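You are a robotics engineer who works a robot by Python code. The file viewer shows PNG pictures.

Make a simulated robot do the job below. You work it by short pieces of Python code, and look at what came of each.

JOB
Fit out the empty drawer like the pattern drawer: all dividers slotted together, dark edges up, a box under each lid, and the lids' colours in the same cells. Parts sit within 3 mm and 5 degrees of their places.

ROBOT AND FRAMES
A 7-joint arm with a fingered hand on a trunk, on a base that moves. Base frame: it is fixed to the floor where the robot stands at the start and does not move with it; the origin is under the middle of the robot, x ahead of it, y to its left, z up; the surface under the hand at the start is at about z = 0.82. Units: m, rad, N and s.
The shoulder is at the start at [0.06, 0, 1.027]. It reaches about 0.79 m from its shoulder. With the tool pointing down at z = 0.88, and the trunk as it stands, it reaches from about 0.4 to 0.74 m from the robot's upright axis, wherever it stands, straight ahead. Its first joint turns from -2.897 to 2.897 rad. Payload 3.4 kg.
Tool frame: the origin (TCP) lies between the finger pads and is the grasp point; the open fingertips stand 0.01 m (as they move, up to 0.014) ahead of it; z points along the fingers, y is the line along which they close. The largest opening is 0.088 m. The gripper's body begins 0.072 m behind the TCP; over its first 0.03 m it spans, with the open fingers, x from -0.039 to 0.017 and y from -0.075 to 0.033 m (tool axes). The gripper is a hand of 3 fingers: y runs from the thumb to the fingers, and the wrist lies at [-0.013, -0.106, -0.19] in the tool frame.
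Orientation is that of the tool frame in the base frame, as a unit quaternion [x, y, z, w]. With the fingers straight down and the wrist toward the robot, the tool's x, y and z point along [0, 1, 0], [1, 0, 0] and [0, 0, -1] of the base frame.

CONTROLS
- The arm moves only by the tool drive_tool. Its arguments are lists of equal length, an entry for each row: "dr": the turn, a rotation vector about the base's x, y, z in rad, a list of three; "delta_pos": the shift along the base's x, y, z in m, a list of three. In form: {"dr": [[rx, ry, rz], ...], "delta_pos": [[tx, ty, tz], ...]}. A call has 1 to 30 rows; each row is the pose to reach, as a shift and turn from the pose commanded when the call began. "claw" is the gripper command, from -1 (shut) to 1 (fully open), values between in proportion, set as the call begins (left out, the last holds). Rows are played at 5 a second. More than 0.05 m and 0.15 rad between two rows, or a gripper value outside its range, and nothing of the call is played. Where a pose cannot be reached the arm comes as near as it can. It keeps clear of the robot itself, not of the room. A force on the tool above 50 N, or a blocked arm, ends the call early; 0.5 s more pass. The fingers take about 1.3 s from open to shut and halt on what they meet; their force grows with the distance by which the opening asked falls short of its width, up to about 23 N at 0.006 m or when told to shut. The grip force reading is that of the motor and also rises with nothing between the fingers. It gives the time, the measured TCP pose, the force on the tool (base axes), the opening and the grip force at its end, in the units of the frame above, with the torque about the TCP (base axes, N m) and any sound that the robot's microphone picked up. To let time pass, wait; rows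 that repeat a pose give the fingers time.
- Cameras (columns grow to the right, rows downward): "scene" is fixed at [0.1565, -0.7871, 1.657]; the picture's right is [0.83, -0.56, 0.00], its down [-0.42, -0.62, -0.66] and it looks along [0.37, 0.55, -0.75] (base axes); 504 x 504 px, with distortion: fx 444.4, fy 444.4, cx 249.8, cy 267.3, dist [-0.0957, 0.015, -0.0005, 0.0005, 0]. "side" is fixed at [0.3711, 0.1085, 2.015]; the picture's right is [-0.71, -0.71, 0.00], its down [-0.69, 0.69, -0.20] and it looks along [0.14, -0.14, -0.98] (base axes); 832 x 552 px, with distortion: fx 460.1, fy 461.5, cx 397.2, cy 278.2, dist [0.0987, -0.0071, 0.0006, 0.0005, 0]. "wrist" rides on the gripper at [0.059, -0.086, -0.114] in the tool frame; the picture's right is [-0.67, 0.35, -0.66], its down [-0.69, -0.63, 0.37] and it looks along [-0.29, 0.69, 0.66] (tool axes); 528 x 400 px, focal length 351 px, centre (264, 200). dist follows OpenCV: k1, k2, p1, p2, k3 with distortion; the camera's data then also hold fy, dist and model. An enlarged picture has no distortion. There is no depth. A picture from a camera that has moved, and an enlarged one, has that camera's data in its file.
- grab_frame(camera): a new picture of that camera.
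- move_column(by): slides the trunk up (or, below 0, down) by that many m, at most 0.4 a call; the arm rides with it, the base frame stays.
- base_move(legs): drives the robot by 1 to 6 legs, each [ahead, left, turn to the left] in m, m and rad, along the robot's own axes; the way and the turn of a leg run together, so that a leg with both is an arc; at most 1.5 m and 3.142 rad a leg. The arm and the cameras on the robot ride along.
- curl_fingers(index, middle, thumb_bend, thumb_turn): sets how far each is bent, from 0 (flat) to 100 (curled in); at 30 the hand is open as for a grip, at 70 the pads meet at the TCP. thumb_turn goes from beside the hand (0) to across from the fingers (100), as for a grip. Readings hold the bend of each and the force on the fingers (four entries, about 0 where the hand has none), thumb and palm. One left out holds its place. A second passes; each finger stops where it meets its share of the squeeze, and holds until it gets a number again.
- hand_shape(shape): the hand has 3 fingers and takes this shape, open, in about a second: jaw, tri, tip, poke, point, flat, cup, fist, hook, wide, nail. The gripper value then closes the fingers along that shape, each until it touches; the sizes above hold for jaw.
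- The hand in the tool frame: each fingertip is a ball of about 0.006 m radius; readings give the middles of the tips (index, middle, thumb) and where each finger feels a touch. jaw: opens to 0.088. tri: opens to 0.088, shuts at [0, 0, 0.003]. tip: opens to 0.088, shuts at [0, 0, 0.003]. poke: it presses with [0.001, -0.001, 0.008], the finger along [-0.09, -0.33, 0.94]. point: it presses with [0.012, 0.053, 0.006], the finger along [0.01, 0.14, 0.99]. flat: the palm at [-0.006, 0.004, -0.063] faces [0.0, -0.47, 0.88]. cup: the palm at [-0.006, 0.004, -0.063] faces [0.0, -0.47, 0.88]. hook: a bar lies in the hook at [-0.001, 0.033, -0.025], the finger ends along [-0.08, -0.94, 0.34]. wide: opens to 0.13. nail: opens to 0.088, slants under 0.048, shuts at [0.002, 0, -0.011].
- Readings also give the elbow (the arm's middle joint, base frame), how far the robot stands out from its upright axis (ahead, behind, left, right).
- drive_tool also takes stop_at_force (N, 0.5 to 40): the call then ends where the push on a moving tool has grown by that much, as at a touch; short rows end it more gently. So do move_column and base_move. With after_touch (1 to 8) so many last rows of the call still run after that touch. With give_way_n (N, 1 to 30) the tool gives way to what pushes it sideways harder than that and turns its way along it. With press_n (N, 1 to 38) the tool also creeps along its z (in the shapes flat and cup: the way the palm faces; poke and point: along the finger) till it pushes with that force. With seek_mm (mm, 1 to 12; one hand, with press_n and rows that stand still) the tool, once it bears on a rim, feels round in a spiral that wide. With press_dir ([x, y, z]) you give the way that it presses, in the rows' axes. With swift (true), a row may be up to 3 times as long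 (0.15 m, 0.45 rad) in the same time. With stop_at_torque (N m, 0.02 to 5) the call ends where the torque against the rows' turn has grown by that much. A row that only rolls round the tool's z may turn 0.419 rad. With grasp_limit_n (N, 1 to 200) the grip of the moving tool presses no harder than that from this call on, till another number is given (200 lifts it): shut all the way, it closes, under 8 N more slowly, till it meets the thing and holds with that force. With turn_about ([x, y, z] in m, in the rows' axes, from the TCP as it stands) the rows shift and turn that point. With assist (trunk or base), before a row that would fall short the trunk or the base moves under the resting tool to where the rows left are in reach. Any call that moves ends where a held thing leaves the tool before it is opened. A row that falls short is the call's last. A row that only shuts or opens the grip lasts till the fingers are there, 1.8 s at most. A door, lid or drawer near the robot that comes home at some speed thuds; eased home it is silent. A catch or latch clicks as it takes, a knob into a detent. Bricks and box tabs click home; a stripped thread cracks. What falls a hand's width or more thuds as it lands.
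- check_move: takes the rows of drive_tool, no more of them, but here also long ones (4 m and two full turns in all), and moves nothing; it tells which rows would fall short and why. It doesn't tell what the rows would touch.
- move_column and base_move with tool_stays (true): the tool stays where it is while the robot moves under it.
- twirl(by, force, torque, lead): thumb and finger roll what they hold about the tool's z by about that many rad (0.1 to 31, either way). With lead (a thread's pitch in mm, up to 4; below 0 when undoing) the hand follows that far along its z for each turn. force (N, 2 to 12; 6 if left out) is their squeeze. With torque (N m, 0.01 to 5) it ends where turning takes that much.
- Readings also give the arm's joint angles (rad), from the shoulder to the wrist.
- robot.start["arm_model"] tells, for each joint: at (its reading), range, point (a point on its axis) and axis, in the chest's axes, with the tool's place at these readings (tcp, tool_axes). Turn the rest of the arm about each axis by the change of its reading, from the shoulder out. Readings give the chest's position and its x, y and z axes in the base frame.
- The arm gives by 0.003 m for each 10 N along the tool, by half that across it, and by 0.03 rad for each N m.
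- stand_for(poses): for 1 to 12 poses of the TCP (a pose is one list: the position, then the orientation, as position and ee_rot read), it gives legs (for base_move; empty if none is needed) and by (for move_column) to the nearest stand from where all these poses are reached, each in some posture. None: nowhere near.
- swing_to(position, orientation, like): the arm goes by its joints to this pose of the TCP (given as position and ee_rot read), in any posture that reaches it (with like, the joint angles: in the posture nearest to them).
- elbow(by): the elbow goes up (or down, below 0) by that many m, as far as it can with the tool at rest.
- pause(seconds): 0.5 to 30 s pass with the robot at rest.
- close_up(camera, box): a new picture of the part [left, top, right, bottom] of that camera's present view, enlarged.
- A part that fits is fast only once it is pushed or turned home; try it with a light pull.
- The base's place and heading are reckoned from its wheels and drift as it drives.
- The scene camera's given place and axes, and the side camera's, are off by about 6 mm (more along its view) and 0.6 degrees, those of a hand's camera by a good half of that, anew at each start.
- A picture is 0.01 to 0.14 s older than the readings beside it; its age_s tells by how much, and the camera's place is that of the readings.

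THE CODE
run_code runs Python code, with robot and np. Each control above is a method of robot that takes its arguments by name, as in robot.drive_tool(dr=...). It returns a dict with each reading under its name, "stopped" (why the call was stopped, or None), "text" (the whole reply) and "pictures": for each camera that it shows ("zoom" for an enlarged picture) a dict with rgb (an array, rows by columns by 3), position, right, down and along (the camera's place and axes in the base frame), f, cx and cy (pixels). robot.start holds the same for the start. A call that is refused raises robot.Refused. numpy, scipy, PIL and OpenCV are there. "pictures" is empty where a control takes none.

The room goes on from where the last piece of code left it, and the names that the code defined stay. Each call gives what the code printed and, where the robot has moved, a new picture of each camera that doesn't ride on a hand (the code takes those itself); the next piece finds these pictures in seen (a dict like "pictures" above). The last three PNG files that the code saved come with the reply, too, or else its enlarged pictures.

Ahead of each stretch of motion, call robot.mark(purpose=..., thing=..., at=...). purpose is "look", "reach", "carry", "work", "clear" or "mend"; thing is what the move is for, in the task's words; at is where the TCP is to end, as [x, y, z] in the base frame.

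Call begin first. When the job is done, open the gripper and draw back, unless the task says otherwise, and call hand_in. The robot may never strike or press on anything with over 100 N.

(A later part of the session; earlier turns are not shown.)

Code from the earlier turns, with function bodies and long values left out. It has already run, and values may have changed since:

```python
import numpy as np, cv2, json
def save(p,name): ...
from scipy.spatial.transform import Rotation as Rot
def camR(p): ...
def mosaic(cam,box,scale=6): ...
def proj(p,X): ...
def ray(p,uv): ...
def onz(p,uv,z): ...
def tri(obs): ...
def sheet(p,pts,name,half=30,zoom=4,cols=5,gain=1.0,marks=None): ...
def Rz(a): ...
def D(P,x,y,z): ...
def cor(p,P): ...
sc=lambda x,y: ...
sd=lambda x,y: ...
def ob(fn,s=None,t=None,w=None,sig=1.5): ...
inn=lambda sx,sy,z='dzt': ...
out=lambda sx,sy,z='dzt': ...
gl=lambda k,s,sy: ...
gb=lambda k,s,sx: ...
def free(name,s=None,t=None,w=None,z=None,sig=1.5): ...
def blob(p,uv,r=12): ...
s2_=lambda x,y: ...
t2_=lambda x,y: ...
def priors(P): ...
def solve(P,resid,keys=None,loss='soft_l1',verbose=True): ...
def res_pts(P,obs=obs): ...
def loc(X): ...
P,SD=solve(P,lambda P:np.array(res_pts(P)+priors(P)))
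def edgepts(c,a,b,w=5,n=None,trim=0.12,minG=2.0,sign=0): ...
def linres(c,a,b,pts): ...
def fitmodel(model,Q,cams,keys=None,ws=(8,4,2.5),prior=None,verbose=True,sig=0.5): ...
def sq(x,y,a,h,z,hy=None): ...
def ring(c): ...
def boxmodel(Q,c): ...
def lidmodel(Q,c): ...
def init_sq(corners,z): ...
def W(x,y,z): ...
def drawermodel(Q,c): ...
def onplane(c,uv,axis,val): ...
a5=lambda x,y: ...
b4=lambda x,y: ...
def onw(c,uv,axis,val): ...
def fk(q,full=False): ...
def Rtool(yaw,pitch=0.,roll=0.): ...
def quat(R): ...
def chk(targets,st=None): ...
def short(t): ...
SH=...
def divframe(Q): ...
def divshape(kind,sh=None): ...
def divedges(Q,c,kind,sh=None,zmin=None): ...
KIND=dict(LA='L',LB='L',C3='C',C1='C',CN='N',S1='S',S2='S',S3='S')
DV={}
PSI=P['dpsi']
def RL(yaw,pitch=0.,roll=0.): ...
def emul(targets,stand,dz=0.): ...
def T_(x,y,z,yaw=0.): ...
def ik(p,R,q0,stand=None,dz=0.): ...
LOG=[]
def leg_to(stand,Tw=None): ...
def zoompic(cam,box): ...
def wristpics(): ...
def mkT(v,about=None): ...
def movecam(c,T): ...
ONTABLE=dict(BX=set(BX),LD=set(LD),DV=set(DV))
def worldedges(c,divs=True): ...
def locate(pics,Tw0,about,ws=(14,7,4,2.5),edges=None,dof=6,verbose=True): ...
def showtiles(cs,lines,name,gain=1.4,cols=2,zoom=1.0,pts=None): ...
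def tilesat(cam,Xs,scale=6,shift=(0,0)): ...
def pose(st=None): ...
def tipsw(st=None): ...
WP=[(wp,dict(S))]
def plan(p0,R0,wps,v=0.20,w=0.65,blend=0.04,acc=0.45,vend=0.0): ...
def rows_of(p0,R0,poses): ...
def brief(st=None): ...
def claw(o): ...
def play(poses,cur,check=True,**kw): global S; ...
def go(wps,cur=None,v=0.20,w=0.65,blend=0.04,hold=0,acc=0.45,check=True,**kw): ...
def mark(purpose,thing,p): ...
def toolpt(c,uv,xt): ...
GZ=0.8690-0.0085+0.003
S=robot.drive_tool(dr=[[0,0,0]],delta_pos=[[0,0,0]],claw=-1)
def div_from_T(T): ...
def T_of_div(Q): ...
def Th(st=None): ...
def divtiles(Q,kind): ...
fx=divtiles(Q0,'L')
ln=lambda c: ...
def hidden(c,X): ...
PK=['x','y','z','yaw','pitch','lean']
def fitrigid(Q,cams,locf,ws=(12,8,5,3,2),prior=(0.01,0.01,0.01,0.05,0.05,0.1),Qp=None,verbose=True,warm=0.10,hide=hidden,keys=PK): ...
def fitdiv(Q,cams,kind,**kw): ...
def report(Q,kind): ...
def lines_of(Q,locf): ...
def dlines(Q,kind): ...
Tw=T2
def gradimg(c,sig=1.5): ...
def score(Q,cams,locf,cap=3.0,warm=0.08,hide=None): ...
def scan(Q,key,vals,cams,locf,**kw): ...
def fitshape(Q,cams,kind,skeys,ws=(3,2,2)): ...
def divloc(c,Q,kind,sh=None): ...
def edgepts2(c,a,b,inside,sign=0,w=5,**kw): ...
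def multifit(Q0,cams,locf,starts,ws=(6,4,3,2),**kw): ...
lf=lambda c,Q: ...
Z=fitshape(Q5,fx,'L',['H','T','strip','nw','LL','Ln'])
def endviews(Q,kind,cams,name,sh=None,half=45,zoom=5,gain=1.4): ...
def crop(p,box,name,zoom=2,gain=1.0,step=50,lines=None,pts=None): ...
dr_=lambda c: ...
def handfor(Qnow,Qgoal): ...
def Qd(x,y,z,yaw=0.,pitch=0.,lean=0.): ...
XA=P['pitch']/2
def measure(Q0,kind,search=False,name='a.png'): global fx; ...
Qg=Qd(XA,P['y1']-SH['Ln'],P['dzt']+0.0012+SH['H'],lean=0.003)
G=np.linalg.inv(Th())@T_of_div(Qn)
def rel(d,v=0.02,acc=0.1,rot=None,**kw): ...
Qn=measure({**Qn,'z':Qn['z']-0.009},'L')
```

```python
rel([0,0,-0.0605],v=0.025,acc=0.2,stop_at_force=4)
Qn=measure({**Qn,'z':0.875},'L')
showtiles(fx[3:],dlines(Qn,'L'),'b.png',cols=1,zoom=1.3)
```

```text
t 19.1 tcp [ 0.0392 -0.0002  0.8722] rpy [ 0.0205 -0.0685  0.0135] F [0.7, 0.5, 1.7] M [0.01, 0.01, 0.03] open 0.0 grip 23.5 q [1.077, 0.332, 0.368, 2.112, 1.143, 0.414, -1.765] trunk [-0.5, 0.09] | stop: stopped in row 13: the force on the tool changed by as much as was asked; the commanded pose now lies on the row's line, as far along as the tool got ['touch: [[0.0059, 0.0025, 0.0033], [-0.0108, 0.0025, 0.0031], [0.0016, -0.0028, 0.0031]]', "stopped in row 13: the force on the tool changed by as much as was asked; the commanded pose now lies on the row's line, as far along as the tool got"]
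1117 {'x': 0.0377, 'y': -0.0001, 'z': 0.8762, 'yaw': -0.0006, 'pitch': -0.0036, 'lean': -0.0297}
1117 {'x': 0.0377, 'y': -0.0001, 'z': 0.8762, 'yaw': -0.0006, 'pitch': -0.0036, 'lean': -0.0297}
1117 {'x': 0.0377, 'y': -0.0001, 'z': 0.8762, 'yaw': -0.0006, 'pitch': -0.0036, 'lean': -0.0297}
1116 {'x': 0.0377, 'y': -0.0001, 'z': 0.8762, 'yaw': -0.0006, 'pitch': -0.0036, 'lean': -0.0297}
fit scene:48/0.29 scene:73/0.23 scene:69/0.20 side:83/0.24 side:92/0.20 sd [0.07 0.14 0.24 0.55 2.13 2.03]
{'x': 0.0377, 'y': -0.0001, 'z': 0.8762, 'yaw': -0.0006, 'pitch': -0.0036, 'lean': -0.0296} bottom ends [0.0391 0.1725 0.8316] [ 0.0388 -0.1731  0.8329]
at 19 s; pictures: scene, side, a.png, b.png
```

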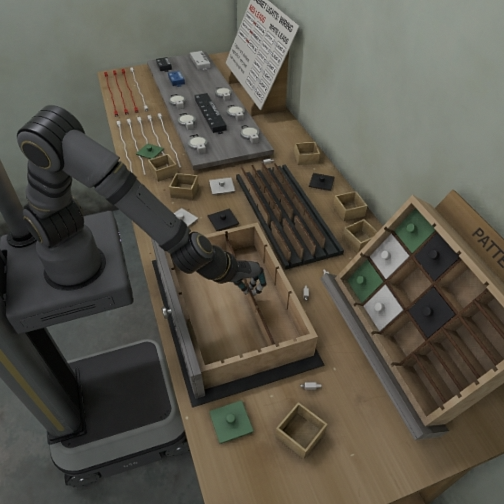

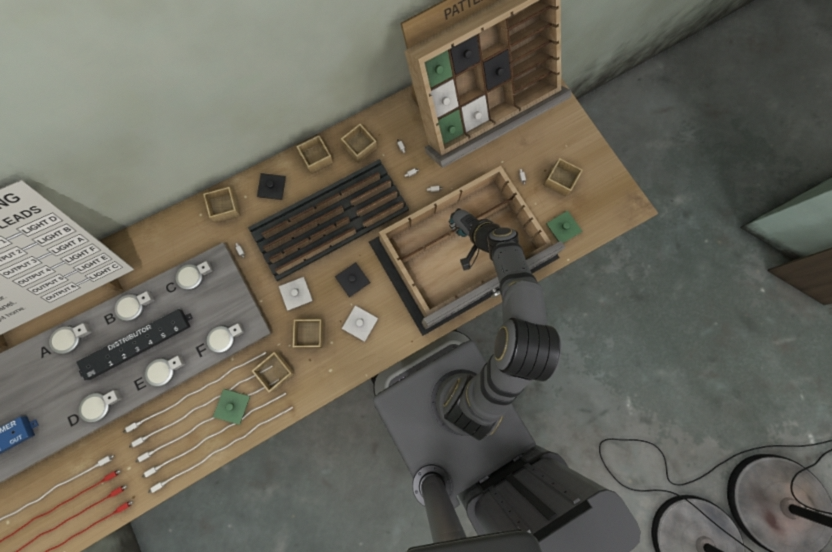

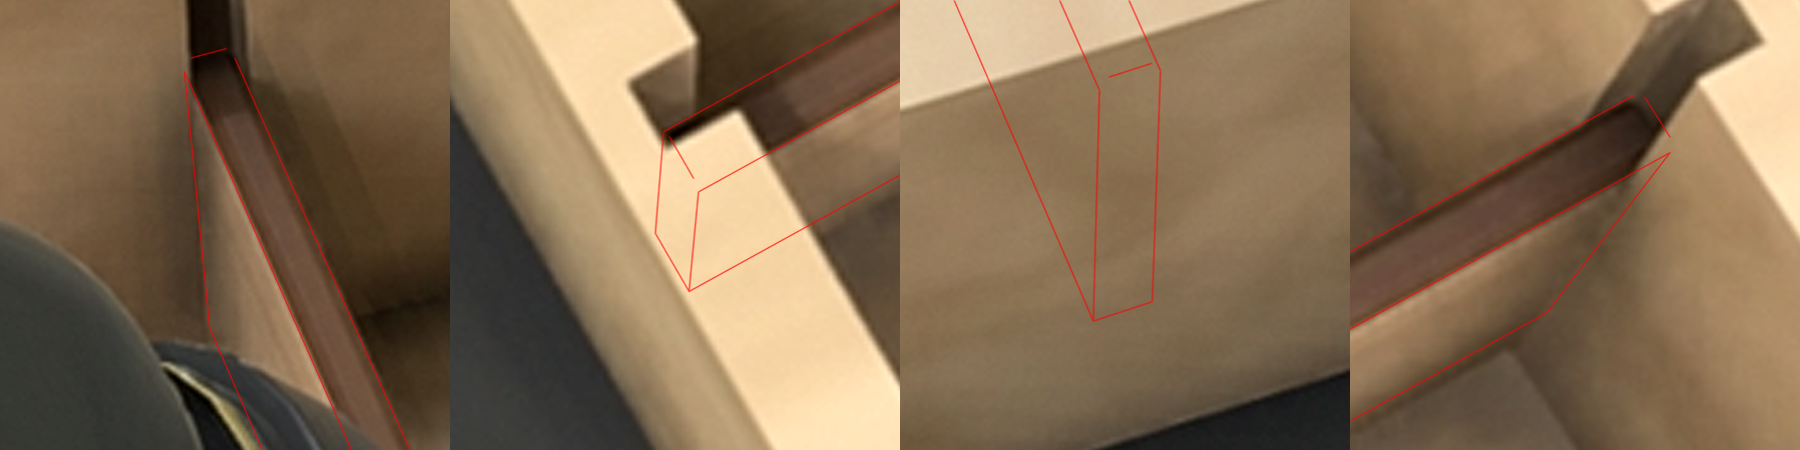

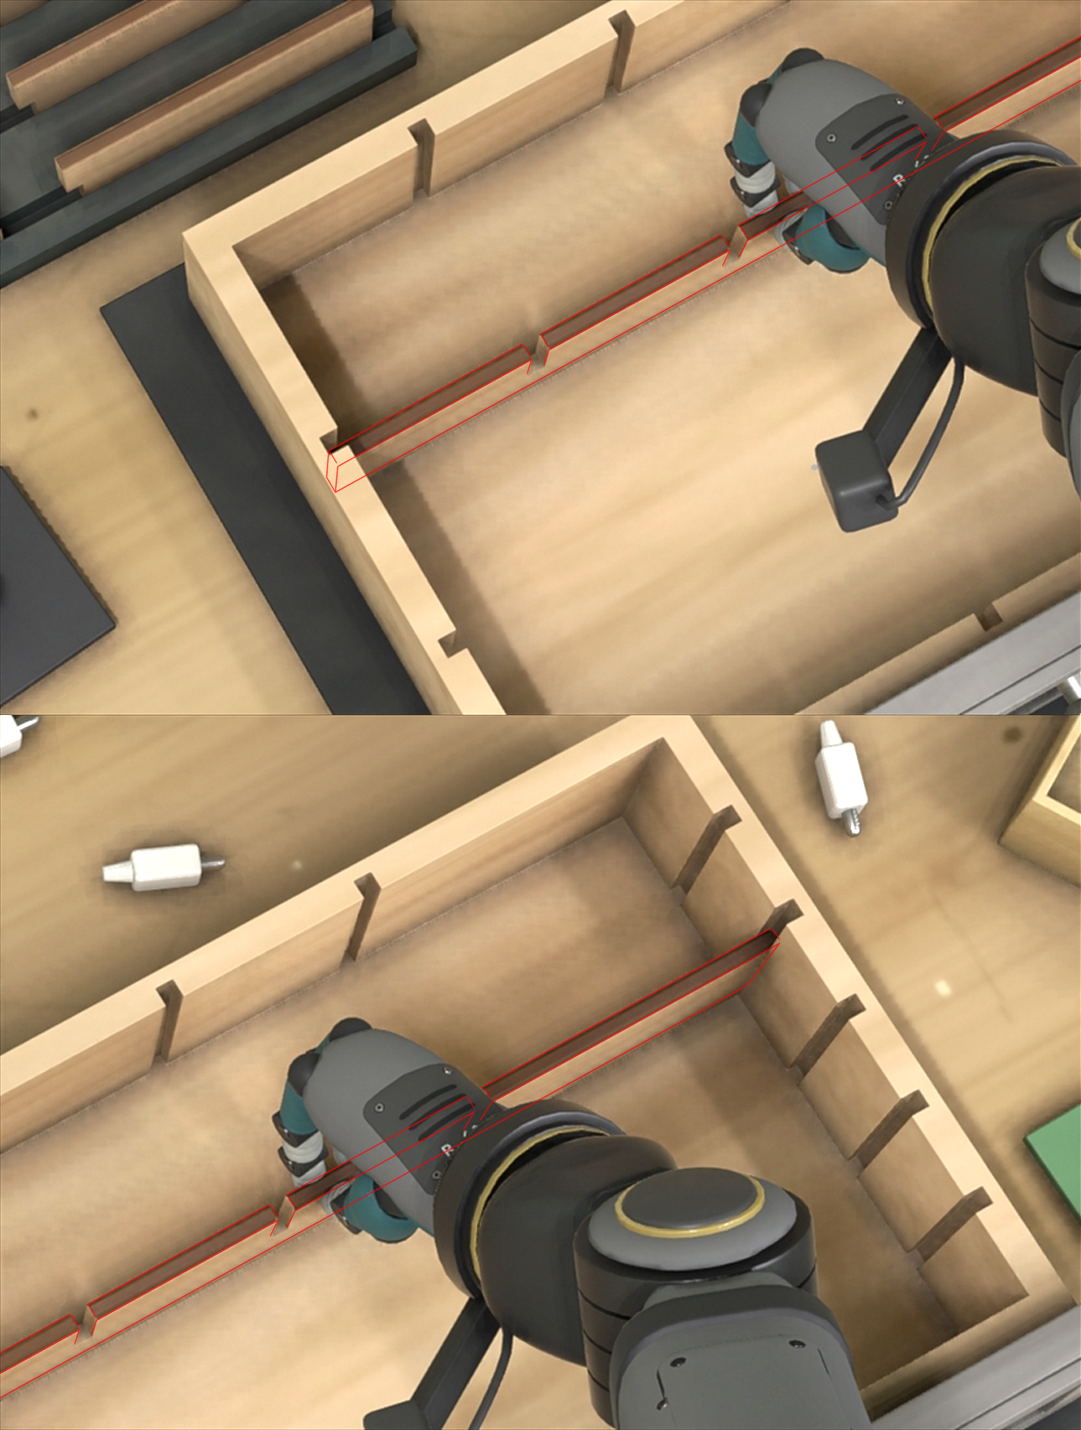

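```python
PLACED={'LA':dict(Qn)}
TwDrawer=Tw.copy()
TwRack=locate(WP[1][0],np.eye(4),np.array(WP[1][1]['position']),ws=(8,4,2.5),edges=None)
def RLl(yaw,lean=0.,pitch=0.):
    """tool y along the drawer's heading 'yaw'; lean about the tool's x, pitch about its y, as for a held divider"""
    return Rz(PSI+yaw)@Rot.from_euler('xy',[pitch,lean]).as_matrix()@Rtool(0)
def conv(wp_,Tother):
    """a true pose at a place where Tother holds, written in the present Tw"""
    T=Tw@np.linalg.inv(Tother); return (T[:3,:3]@wp_[0]+T[:3,3],T[:3,:3]@wp_[1])
def release_go(wps,opening,first=1,**kw):
    cur=pose(); ps=[cur]*first+plan(cur[0],cur[1],wps,**kw)
    return play(ps,cur,claw=claw(opening))
def shut(**kw):
    global S
    S=robot.drive_tool(dr=[[0,0,0]],delta_pos=[[0,0,0]],claw=-1,**kw); LOG.append({k:v for k,v in S.items() if k!='pictures'}); brief(); print(S['finger forces'],S['fingertips'])
LEAN=-0.07
def approach_div(name,off,up=0.935,opening=0.018,zg=None):
    global Tw
    d=DV[name]; p,R=pose(); l=loc(p); Rg=RLl(0,LEAN); zg=zg or GZ
    tgt=conv((W(d['x']+0.0003,d['y']+off,zg),Rg),TwRack)
    mark('reach',{'L':'long divider','C':'cross divider','N':'notched cross divider','S':'short divider'}[KIND[name]],tgt[0])
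    release_go([(W(l[0],l[1],up),R),(tgt[0]+[0,0,up-zg-0.01],tgt[1]),tgt],opening,blend=[0.025,0.025])
    Tw=TwRack.copy(); brief()
mark('clear','long divider',pose()[0]+[0,0,0.06])
approach_div('LB',-0.001)
fx=tilesat('scene',[pose()[0]+[0,0,0.0]]); showtiles(fx,None,'a.png',pts=tipsw(),zoom=2,cols=1)
```

```text
locate n 164 med 0.29 inl 0.9 d mm/mrad [ 0.78  0.81 -2.16 -1.95 -1.67 -0.84]
t 24.0 tcp [0.2749 0.2705 0.8632] rpy [ 0.0054 -0.059   0.0001] F [-0.3, -1.0, 0.3] M [-0.03, -0.03, 0.0] open 0.0168 grip 0.0 q [-0.204, 0.817, -0.178, 1.314, 0.155, 0.309, 0.005] trunk [-0.5, 0.09] | stop: None []
t 24.0 tcp [0.2744 0.2704 0.8632] rpy [ 0.0048 -0.0698 -0.0023] F [-0.3, -1.0, 0.3] M [-0.03, -0.03, 0.0] open 0.0168 grip 0.0 q [-0.204, 0.817, -0.178, 1.314, 0.155, 0.309, 0.005] trunk [-0.5, 0.09] | stop: None []
at 24 s; pictures: scene, side, a.png
```

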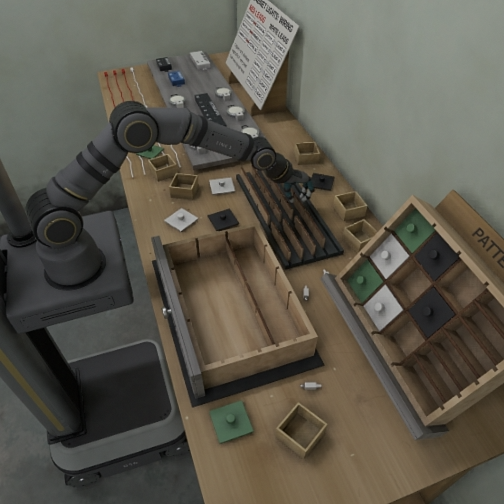

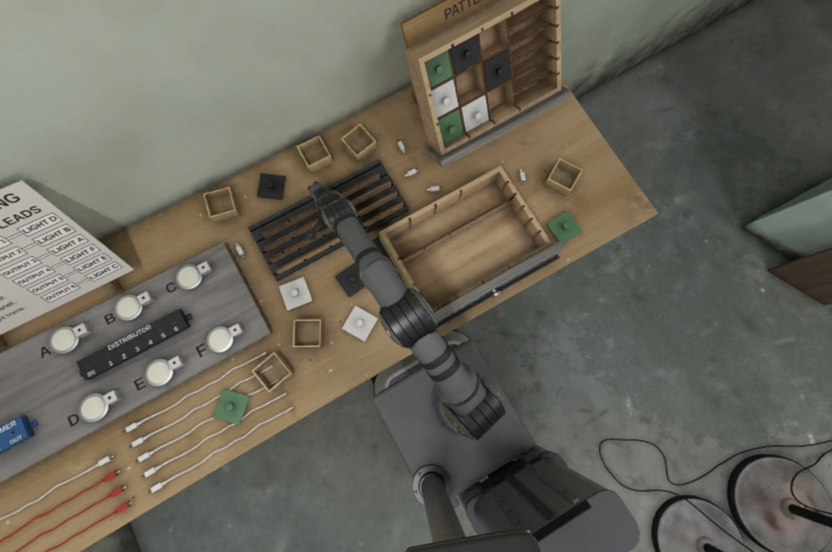

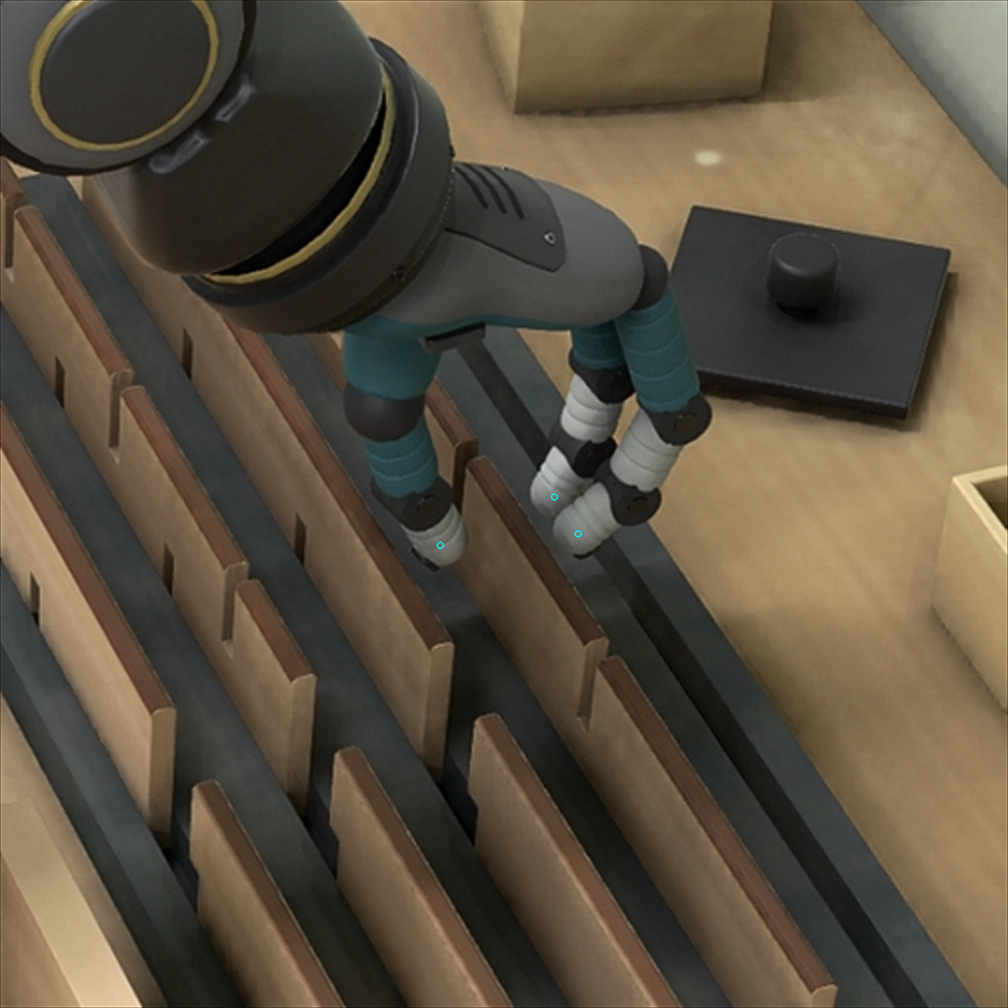

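```python
PLACED['LA']=measure({**PLACED['LA'],'lean':0},'L',name='b.png')
def carry_div(name,Qgoal,shift,up=None,v=0.18):
    """shift: the expected settling of the divider in the pinch (pitch, y)"""
    global Tw,G,Qn
    kind=KIND[name]; d={k:DV[name][k] for k in PK}; d.update(yaw=0.,pitch=shift[0],lean=shift[2] if len(shift)>2 else 0.,y=d['y']+shift[1])
    G=np.linalg.inv(Th())@T_of_div(d); ONTABLE['DV'].discard(name)
    p,R=pose(); T=T_of_div(Qgoal)@np.linalg.inv(G); tgt=conv((T[:3,3],T[:3,:3]),TwDrawer); up=up or 0.960
    mark('carry',{'L':'long divider','C':'cross divider','N':'notched cross divider','S':'short divider'}[kind],[tgt[0][0],tgt[0][1],0.873])
    go([(np.r_[p[:2],up],R),(np.r_[tgt[0][:2],up],tgt[1]),tgt],blend=[0.035,0.02],v=v)
    Tw=TwDrawer.copy(); print(S['fingertips'],S['finger forces'])
    Qn=measure(div_from_T(Th()@G),kind,search=True); G=np.linalg.inv(Th())@T_of_div(Qn)
shut()
Y0=P['y1']-SH['Ln']
carry_div('LB',Qd(-XA,Y0,P['dzt']+0.008+SH['H']),(-0.012,-0.001))
```

```text
1460 {'x': 0.038, 'y': -0.0002, 'z': 0.8762, 'yaw': -0.0006, 'pitch': -0.0021, 'lean': 0.0015}
1460 {'x': 0.038, 'y': -0.0002, 'z': 0.8762, 'yaw': -0.0006, 'pitch': -0.0021, 'lean': 0.0015}
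1460 {'x': 0.038, 'y': -0.0002, 'z': 0.8762, 'yaw': -0.0006, 'pitch': -0.0021, 'lean': 0.0015}
1460 {'x': 0.038, 'y': -0.0002, 'z': 0.8762, 'yaw': -0.0006, 'pitch': -0.0023, 'lean': 0.0015}
fit scene:102/0.16 scene:131/0.09 scene:74/0.08 side:92/0.17 side:101/0.17 sd [0.04 0.07 0.14 0.45 1.79 1.44]
{'x': 0.038, 'y': -0.0002, 'z': 0.8762, 'yaw': -0.0006, 'pitch': -0.0024, 'lean': 0.0017} bottom ends [0.038  0.1725 0.8317] [ 0.0378 -0.1731  0.8326]
t 25.3 tcp [0.2741 0.2705 0.8624] rpy [ 0.0048 -0.0698 -0.0023] F [1.6, -0.1, 0.1] M [0.0, -0.01, 0.02] open 0.0 grip 22.8 q [-0.202, 0.815, -0.176, 1.318, 0.155, 0.307, 0.002] trunk [-0.5, 0.09] | stop: None ['mean force: [0.2, 0.0, 0.18]', 'touch: [[0.0045, 0.0028, 0.0046], [-0.0095, 0.0036, 0.0038], [0.0003, -0.0028, 0.0035]]']
[16.2, 7.1, 0.0, 0.0, 23.2, 0.0] [[0.0049, 0.005, 0.004], [-0.0088, 0.0065, 0.0032], [0.0008, -0.007, 0.003]]
t 29.8 tcp [-0.0401  0.0009  0.9405] rpy [ 0.0123 -0.0831 -0.0014] F [0.5, -0.2, -0.4] M [0.03, -0.02, 0.01] open 0.0 grip 23.3 q [0.621, -0.054, -0.283, 2.288, 0.977, 0.67, -1.621] trunk [-0.5, 0.09] | stop: None ['touch: [[0.0047, 0.002, 0.0043], [-0.006, 0.0025, 0.0035], [0.0011, -0.0041, 0.0028]]']
[[0.0049, 0.005, 0.004], [-0.0075, 0.0063, 0.0033], [0.0015, -0.0066, 0.0028]] [16.2, 7.6, 0.1, 0.0, 23.9, 0.1]
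1247 {'x': -0.0403, 'y': 0.0007, 'z': 0.9466, 'yaw': 0.0293, 'pitch': 0.0057, 'lean': 0.0136}
1247 {'x': -0.0403, 'y': 0.0007, 'z': 0.9466, 'yaw': 0.0293, 'pitch': 0.0058, 'lean': 0.0136}
1247 {'x': -0.0403, 'y': 0.0007, 'z': 0.9466, 'yaw': 0.0293, 'pitch': 0.0058, 'lean': 0.0136}
1247 {'x': -0.0403, 'y': 0.0007, 'z': 0.9466, 'yaw': 0.0293, 'pitch': 0.0058, 'lean': 0.0136}
fit scene:54/0.21 scene:77/0.09 scene:115/0.17 side:111/0.19 side:101/0.26 sd [0.04 0.07 0.15 0.35 1.75 1.5 ]
{'x': -0.0403, 'y': 0.0007, 'z': 0.9466, 'yaw': 0.0293, 'pitch': 0.0056, 'lean': 0.0137} bottom ends [-0.0459  0.1737  0.9035] [-0.0359 -0.1718  0.9016]
at 30 s; pictures: scene, side, b.png, a.png
```

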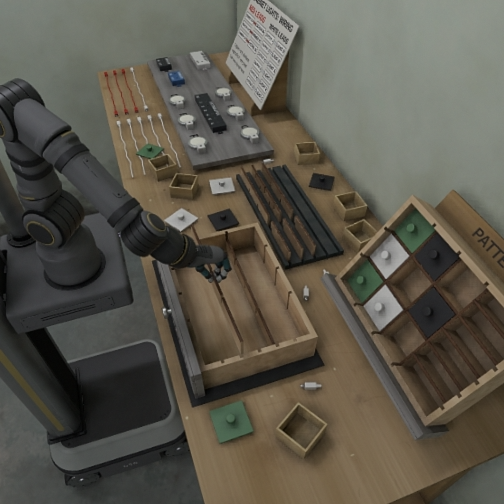

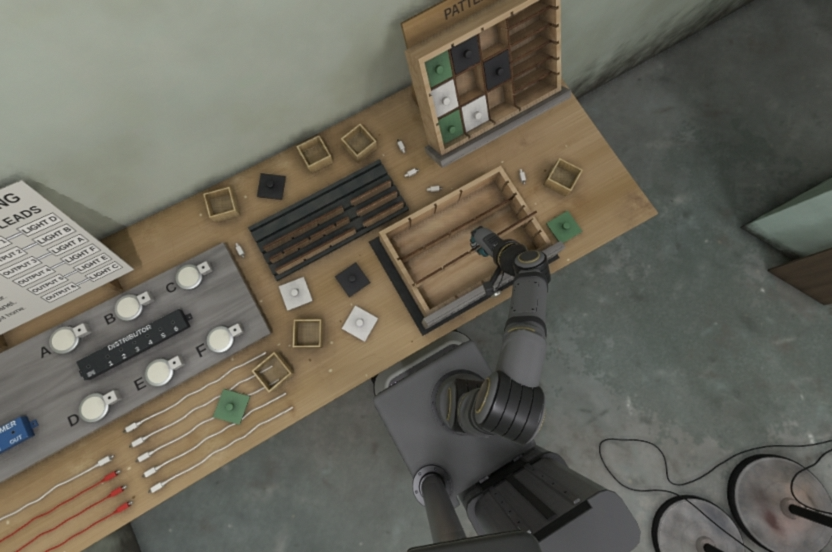

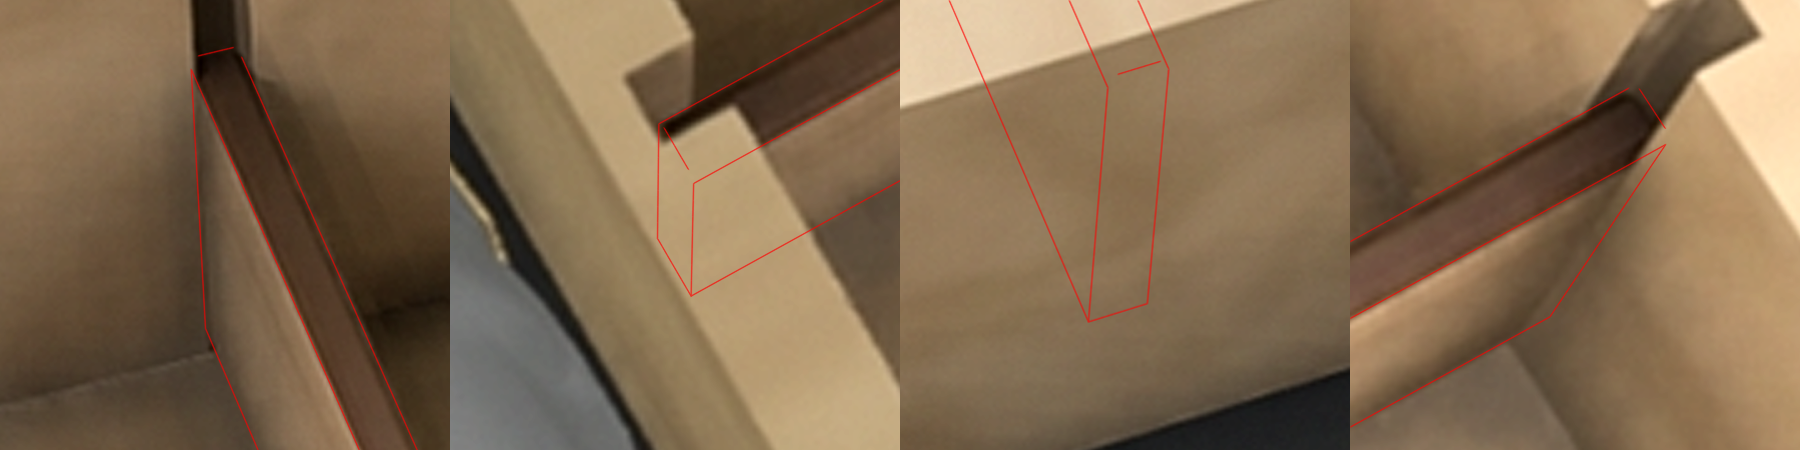

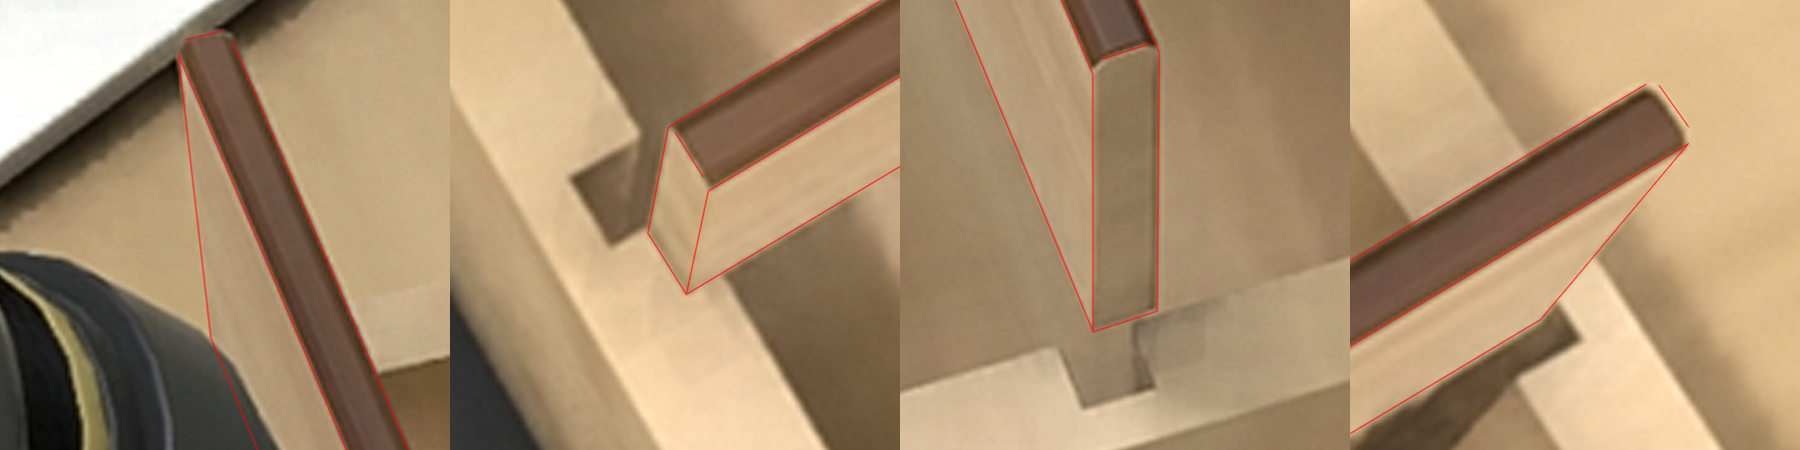

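```python
def align(Qg,kind,v=0.04,w=0.15,**kw):
    global Qn,G
    go([handfor(Qn,Qg)],v=v,w=w,acc=0.12,hold=1,**kw)
    Qn=measure(Qg,kind); G=np.linalg.inv(Th())@T_of_div(Qn)
ZR=P['dzt']+SH['H']
align(Qd(-XA,Y0,ZR+0.0022),'L')
```

```text
t 30.9 tcp [-0.0351 -0.001   0.94  ] rpy [ 0.0118 -0.0782 -0.029 ] F [-0.6, -0.4, 0.4] M [-0.02, 0.01, 0.02] open 0.0 grip 23.0 q [0.616, -0.047, -0.281, 2.302, 1.023, 0.634, -1.642] trunk [-0.5, 0.09] | stop: None ['touch: [[0.0055, 0.0022, 0.0047], [-0.0099, 0.0022, 0.0036], [0.0003, -0.0039, 0.003]]']
615 {'x': -0.0373, 'y': -0.0009, 'z': 0.9417, 'yaw': -0.0087, 'pitch': 0.0026, 'lean': -0.0082}
615 {'x': -0.0374, 'y': -0.0009, 'z': 0.9417, 'yaw': -0.0088, 'pitch': 0.0019, 'lean': -0.0088}
614 {'x': -0.0374, 'y': -0.0009, 'z': 0.9417, 'yaw': -0.0087, 'pitch': 0.0017, 'lean': -0.01}
614 {'x': -0.0374, 'y': -0.0009, 'z': 0.9417, 'yaw': -0.0088, 'pitch': 0.0018, 'lean': -0.0085}
fit scene:25/0.51 scene:45/0.60 scene:58/0.66 side:52/0.86 side:51/0.60 sd [0.12 0.11 0.25 0.8  3.25 4.28]
{'x': -0.0373, 'y': -0.0009, 'z': 0.9417, 'yaw': -0.0089, 'pitch': 0.0022, 'lean': -0.0076} bottom ends [-0.0354  0.1719  0.8981] [-0.0385 -0.1736  0.8973]
at 31 s; pictures: scene, side, a.png
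```

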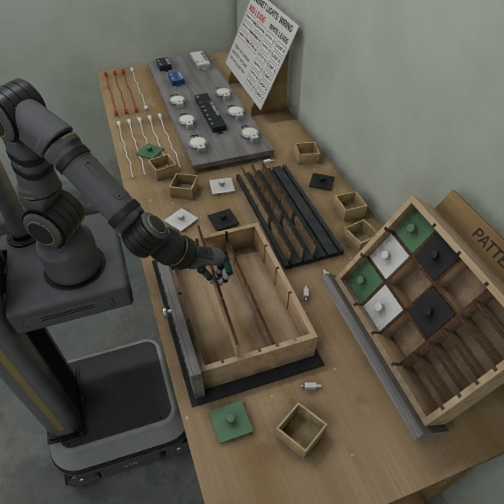

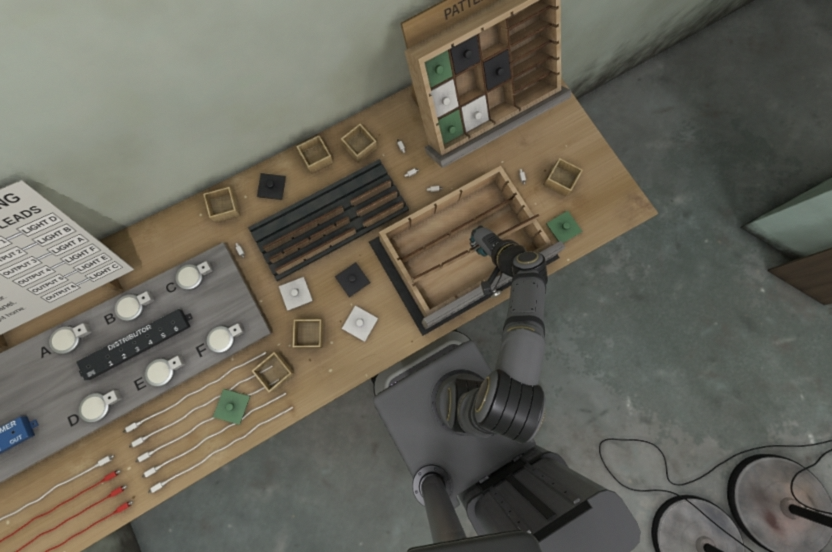

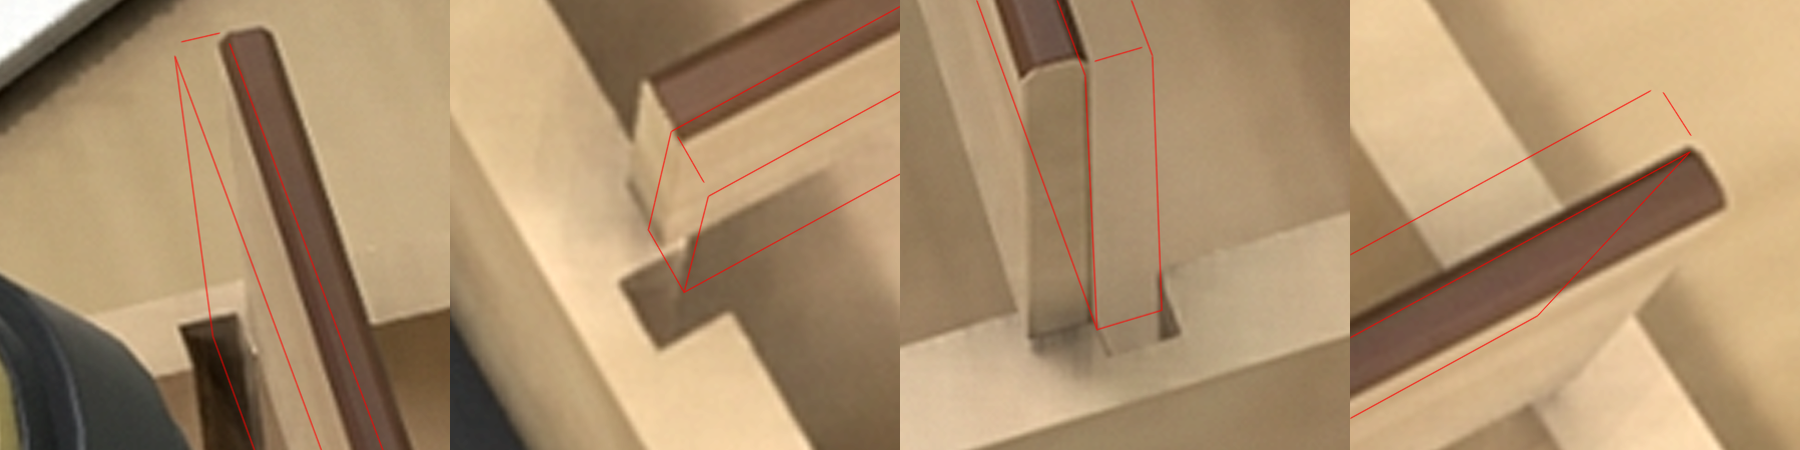

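```python
def coarse(Q,cams,kind):
    lf=lambda c,Q:divloc(c,Q,kind); top=lambda c,Q:[e for e in lf(c,Q) if e[3]==-1 and np.linalg.norm(e[0]-e[1])>0.01]
    best=None; ax=np.array([np.cos(Q['yaw']),np.sin(Q['yaw'])])
    for dy in np.arange(-0.07,0.0701,0.007*0.345/divshape(kind)[0]):
        for dx in np.arange(-0.006,0.0061,0.0012):
            Z={**Q,'yaw':Q['yaw']+dy,'x':Q['x']+dx*ax[0],'y':Q['y']+dx*ax[1]}; s=score(Z,cams,top,cap=8)
            if best is None or s>best[0]: best=(s,Z)
    return best[1]
def measure(Q0,kind,search=False,name='a.png',new=True,show=True):
    global fx
    if new: fx=divtiles(Q0,kind)
    lf=lambda c,Q:divloc(c,Q,kind)
    Q=coarse(Q0,fx,kind)
    Q=fitrigid(Q,fx,lambda c,Q:[e for e in lf(c,Q) if e[3]==-1],ws=(8,6,4),verbose=False,prior=(0.005,0.005,0.002,0.05,0.02,0.003))
    if search: Q,_=scan(Q,'lean',np.arange(-0.2,0.25,0.005),fx,lf)
    Q=multifit(Q,fx,lf,[dict(),dict(lean=0.03),dict(lean=-0.03),dict(z=0.002),dict(z=-0.002),dict(pitch=0.012),dict(pitch=-0.012)],ws=(5,4,3,2))
    Q=fitrigid(Q,fx,lf,ws=(2,),Qp=Q0,prior=(0.01,0.01,0.01,0.1,0.05,0.1)); report(Q,kind)
    if show: endviews(Q,kind,fx,name)
    return Q
def multifit(Q0,cams,locf,starts,ws=(6,4,3,2),**kw):
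    res=[]
    for d in starts:
        Q={**Q0,**{k:Q0[k]+v for k,v in d.items()}}
        Q=fitrigid(Q,cams,locf,ws=ws,Qp=Q0,verbose=False,**kw)
        res.append((score(Q,cams,locf,warm=(0.08 if kw.get('warm',0.1) is not None else None)),Q))
    res.sort(key=lambda r:-r[0]); print('scores',[round(r[0]) for r in res])
    return res[0][1]
Qa=measure(Qd(-XA,Y0,ZR+0.0022),'L',new=False,name='b.png')
Qn=measure(Qa,'L')
print(S['text'])
```

```text
scores [1268, 1268, 1268, 1268, 1268, 1268, 1268]
fit scene:55/0.15 scene:76/0.08 scene:115/0.14 side:100/0.15 side:99/0.19 sd [0.04 0.07 0.16 0.3  1.56 1.41]
{'x': -0.0377, 'y': -0.0009, 'z': 0.942, 'yaw': -0.0389, 'pitch': -0.0009, 'lean': 0.009} bottom ends [-0.0313  0.1718  0.8978] [-0.0448 -0.1736  0.8982]
scores [1257, 1257, 1257, 1257, 1257, 1257, 1257]
fit scene:55/0.21 scene:76/0.06 scene:111/0.11 side:102/0.18 side:98/0.20 sd [0.04 0.07 0.15 0.3  1.49 1.44]
{'x': -0.0377, 'y': -0.0009, 'z': 0.942, 'yaw': -0.0389, 'pitch': -0.0012, 'lean': 0.0093} bottom ends [-0.0313  0.1717  0.8978] [-0.0448 -0.1736  0.8982]
time_s: 30.9
position: [0.44, -0.2444, 0.9393]
ee_rot: [0.803, 0.594, 0.031, 0.031]
contact_force: [-0.6, -0.4, 0.4]
wrist_torque: [-0.02, 0.01, 0.02]
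opening: 0.0
grasp_force: 23.0
shape: jaw
bend: [68.0, 70.0, 70.0, 100.0]
finger forces: [16.8, 7.6, 0.0, 0.0, 24.6, 0.0]
fingertips: [[0.0049, 0.005, 0.004], [-0.0096, 0.0065, 0.0034], [0.0015, -0.0066, 0.0028]]
touch: [[0.0055, 0.0022, 0.0047], [-0.0099, 0.0022, 0.0036], [0.0003, -0.0039, 0.003]]
joint angles: [0.616, -0.047, -0.281, 2.302, 1.023, 0.634, -1.642]
elbow: [0.2102, 0.0165, 1.289]
joints allow a turn about the tool's z of: [0.349, -3.142]
trunk travel left (down, up): [-0.5, 0.09]
robot x, y, heading: [0.1508, 0.0553, -0.268]
stands out: [0.396, 0.273, 0.266, 0.268]
chest position: [0.1474, 0.055, 1.0266]
chest axes: [[0.9657, -0.2598, 0.0006], [0.2598, 0.9657, -0.0002], [-0.0005, 0.0004, 1.0]]
at 31 s; pictures: b.png, a.png
```

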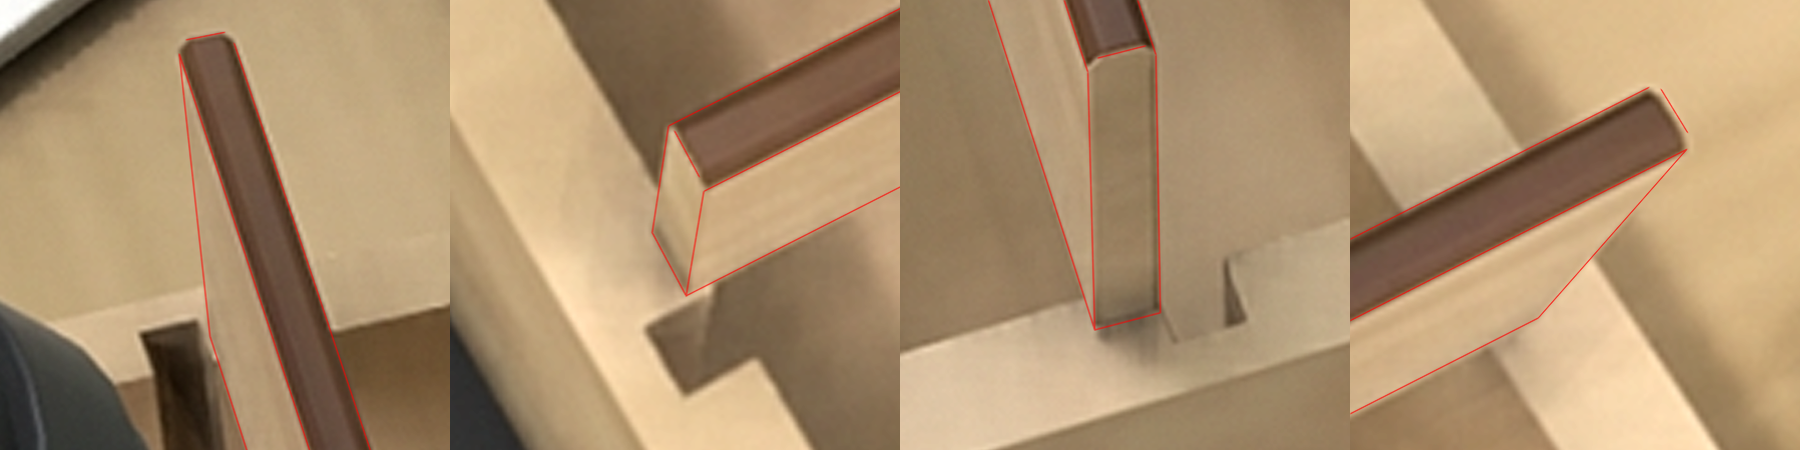

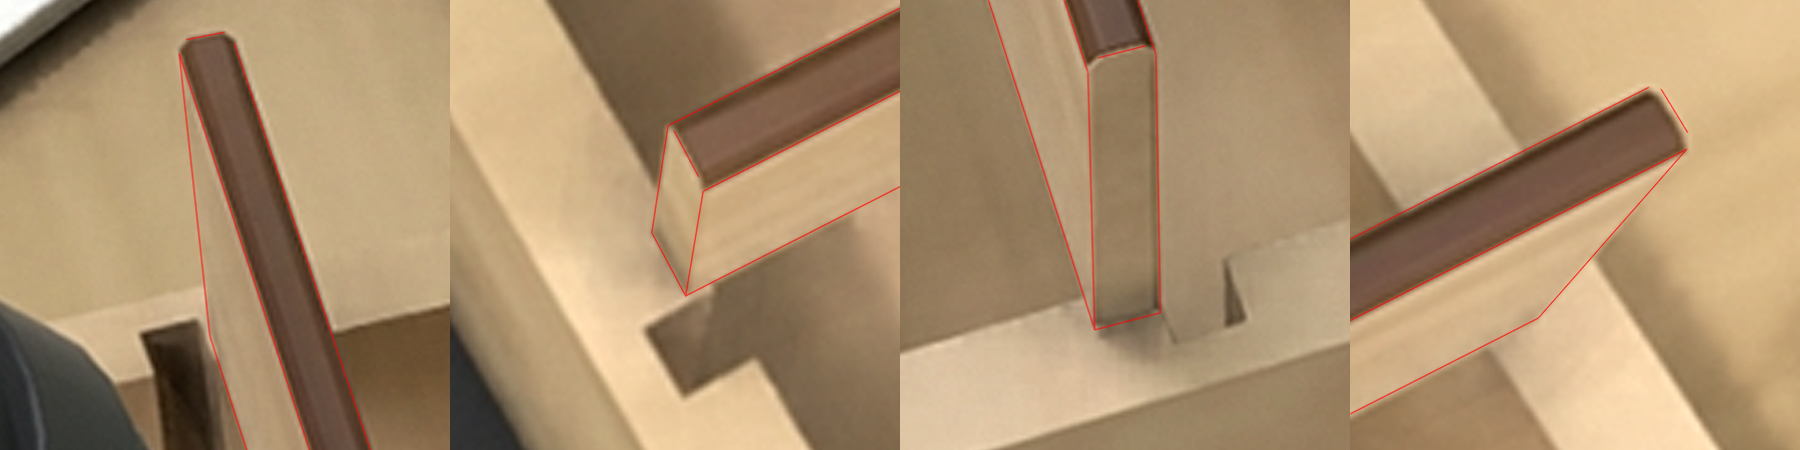

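```python
def align(Qg,kind,v=0.04,w=0.15,hold=2,**kw):
    global Qn,G
    go([handfor(Qn,Qg)],v=v,w=w,acc=0.12,hold=hold,**kw); print(S['fingertips'])
    Qn=measure(Qg,kind); G=np.linalg.inv(Th())@T_of_div(Qn)
align(Qd(-XA,Y0,ZR+0.0016,lean=0.004),'L',w=0.08,v=0.03)
```

```text
t 32.4 tcp [-0.0354 -0.0007  0.94  ] rpy [ 0.0125 -0.0923  0.0053] F [0.0, -0.1, 0.0] M [-0.02, 0.0, -0.04] open 0.0 grip 23.2 q [0.621, -0.037, -0.291, 2.297, 1.044, 0.667, -1.695] trunk [-0.5, 0.09] | stop: None ['mean force: [0.25, -0.14, 0.16]', 'touch: [[0.0053, 0.0029, 0.0041], [-0.0097, 0.0016, 0.0024], [0.0005, -0.004, 0.0037]]']
[[0.0049, 0.005, 0.004], [-0.0099, 0.0049, 0.0031], [0.0015, -0.0066, 0.0028]]
scores [1263, 1263, 1263, 1263, 1263, 1263, 1263]
fit scene:56/0.16 scene:79/0.09 scene:113/0.16 side:103/0.20 side:100/0.27 sd [0.04 0.08 0.17 0.29 1.65 1.46]
{'x': -0.038, 'y': -0.0006, 'z': 0.942, 'yaw': -0.0389, 'pitch': -0.0011, 'lean': -0.0072} bottom ends [-0.031   0.172   0.8978] [-0.0444 -0.1733  0.8982]
at 32 s; pictures: scene, side, a.png
```

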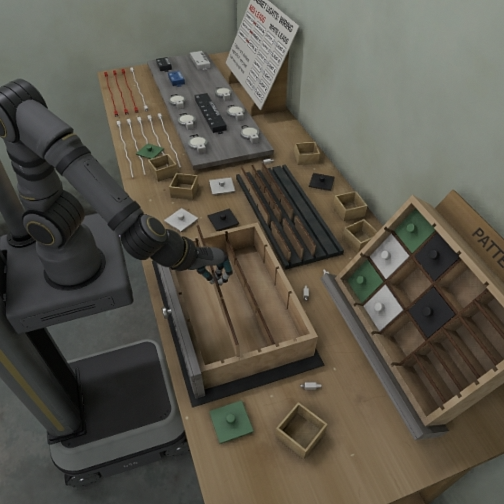

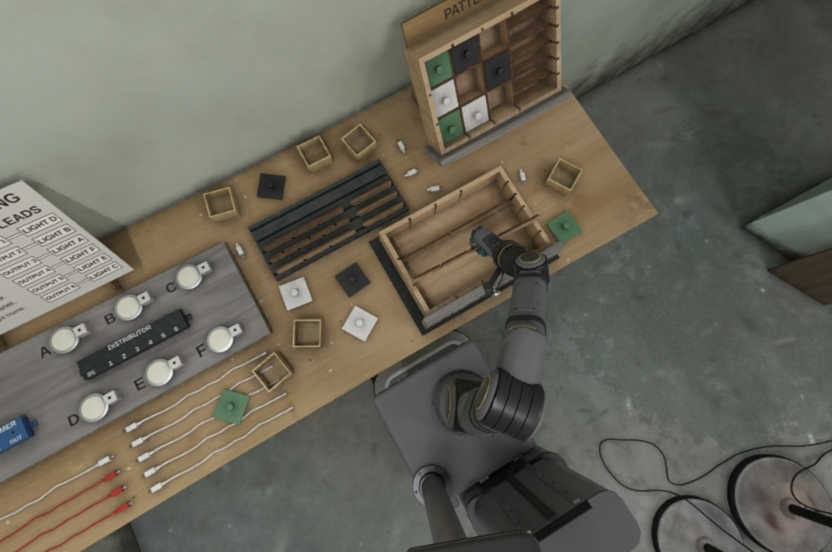

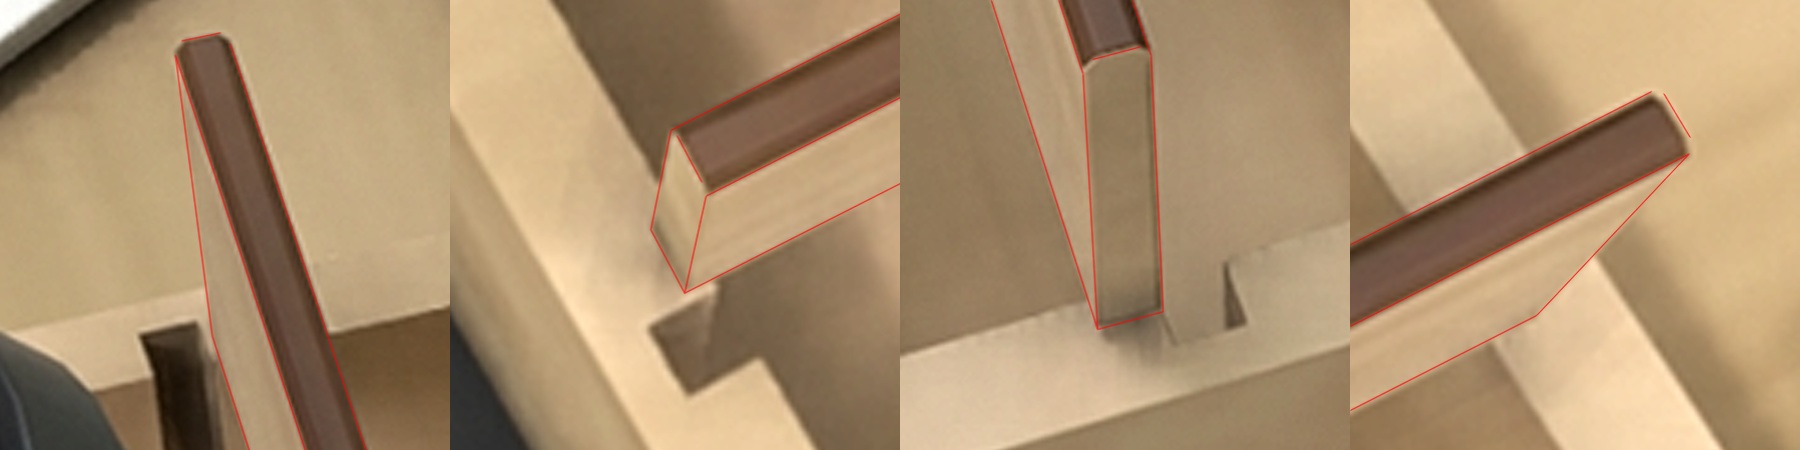

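```python
HP=0.0453; ZR=P['dzt']+HP
rel([0,0,0.0025],hold=3); print(S['fingertips'])
Qn=measure(Qd(-XA,Y0,ZR+0.0025),'L'); G=np.linalg.inv(Th())@T_of_div(Qn)
```

```text
t 33.7 tcp [-0.0349  0.0011  0.9411] rpy [ 0.0149 -0.0891  0.0052] F [0.3, 0.6, -0.3] M [-0.01, 0.01, 0.01] open 0.0 grip 23.0 q [0.62, -0.042, -0.291, 2.293, 1.033, 0.67, -1.681] trunk [-0.5, 0.09] | stop: None ['mean force: [0.38, 0.07, -0.35]', 'touch: [[0.005, 0.0034, 0.0041], [-0.0101, 0.0027, 0.0025], [0.0001, -0.0043, 0.0034]]']
[[0.0049, 0.005, 0.004], [-0.0099, 0.0049, 0.0031], [0.0015, -0.0066, 0.0028]]
scores [1263, 1263, 1263, 1263, 1263, 1263, 1263]
fit scene:54/0.10 scene:77/0.06 scene:112/0.15 side:105/0.17 side:101/0.25 sd [0.04 0.07 0.15 0.31 1.6  1.44]
{'x': -0.0375, 'y': -0.0008, 'z': 0.9442, 'yaw': -0.0298, 'pitch': 0.0089, 'lean': -0.0002} bottom ends [-0.0323  0.1723  0.9017] [-0.0426 -0.1731  0.8987]
at 34 s; pictures: scene, side, a.png
```

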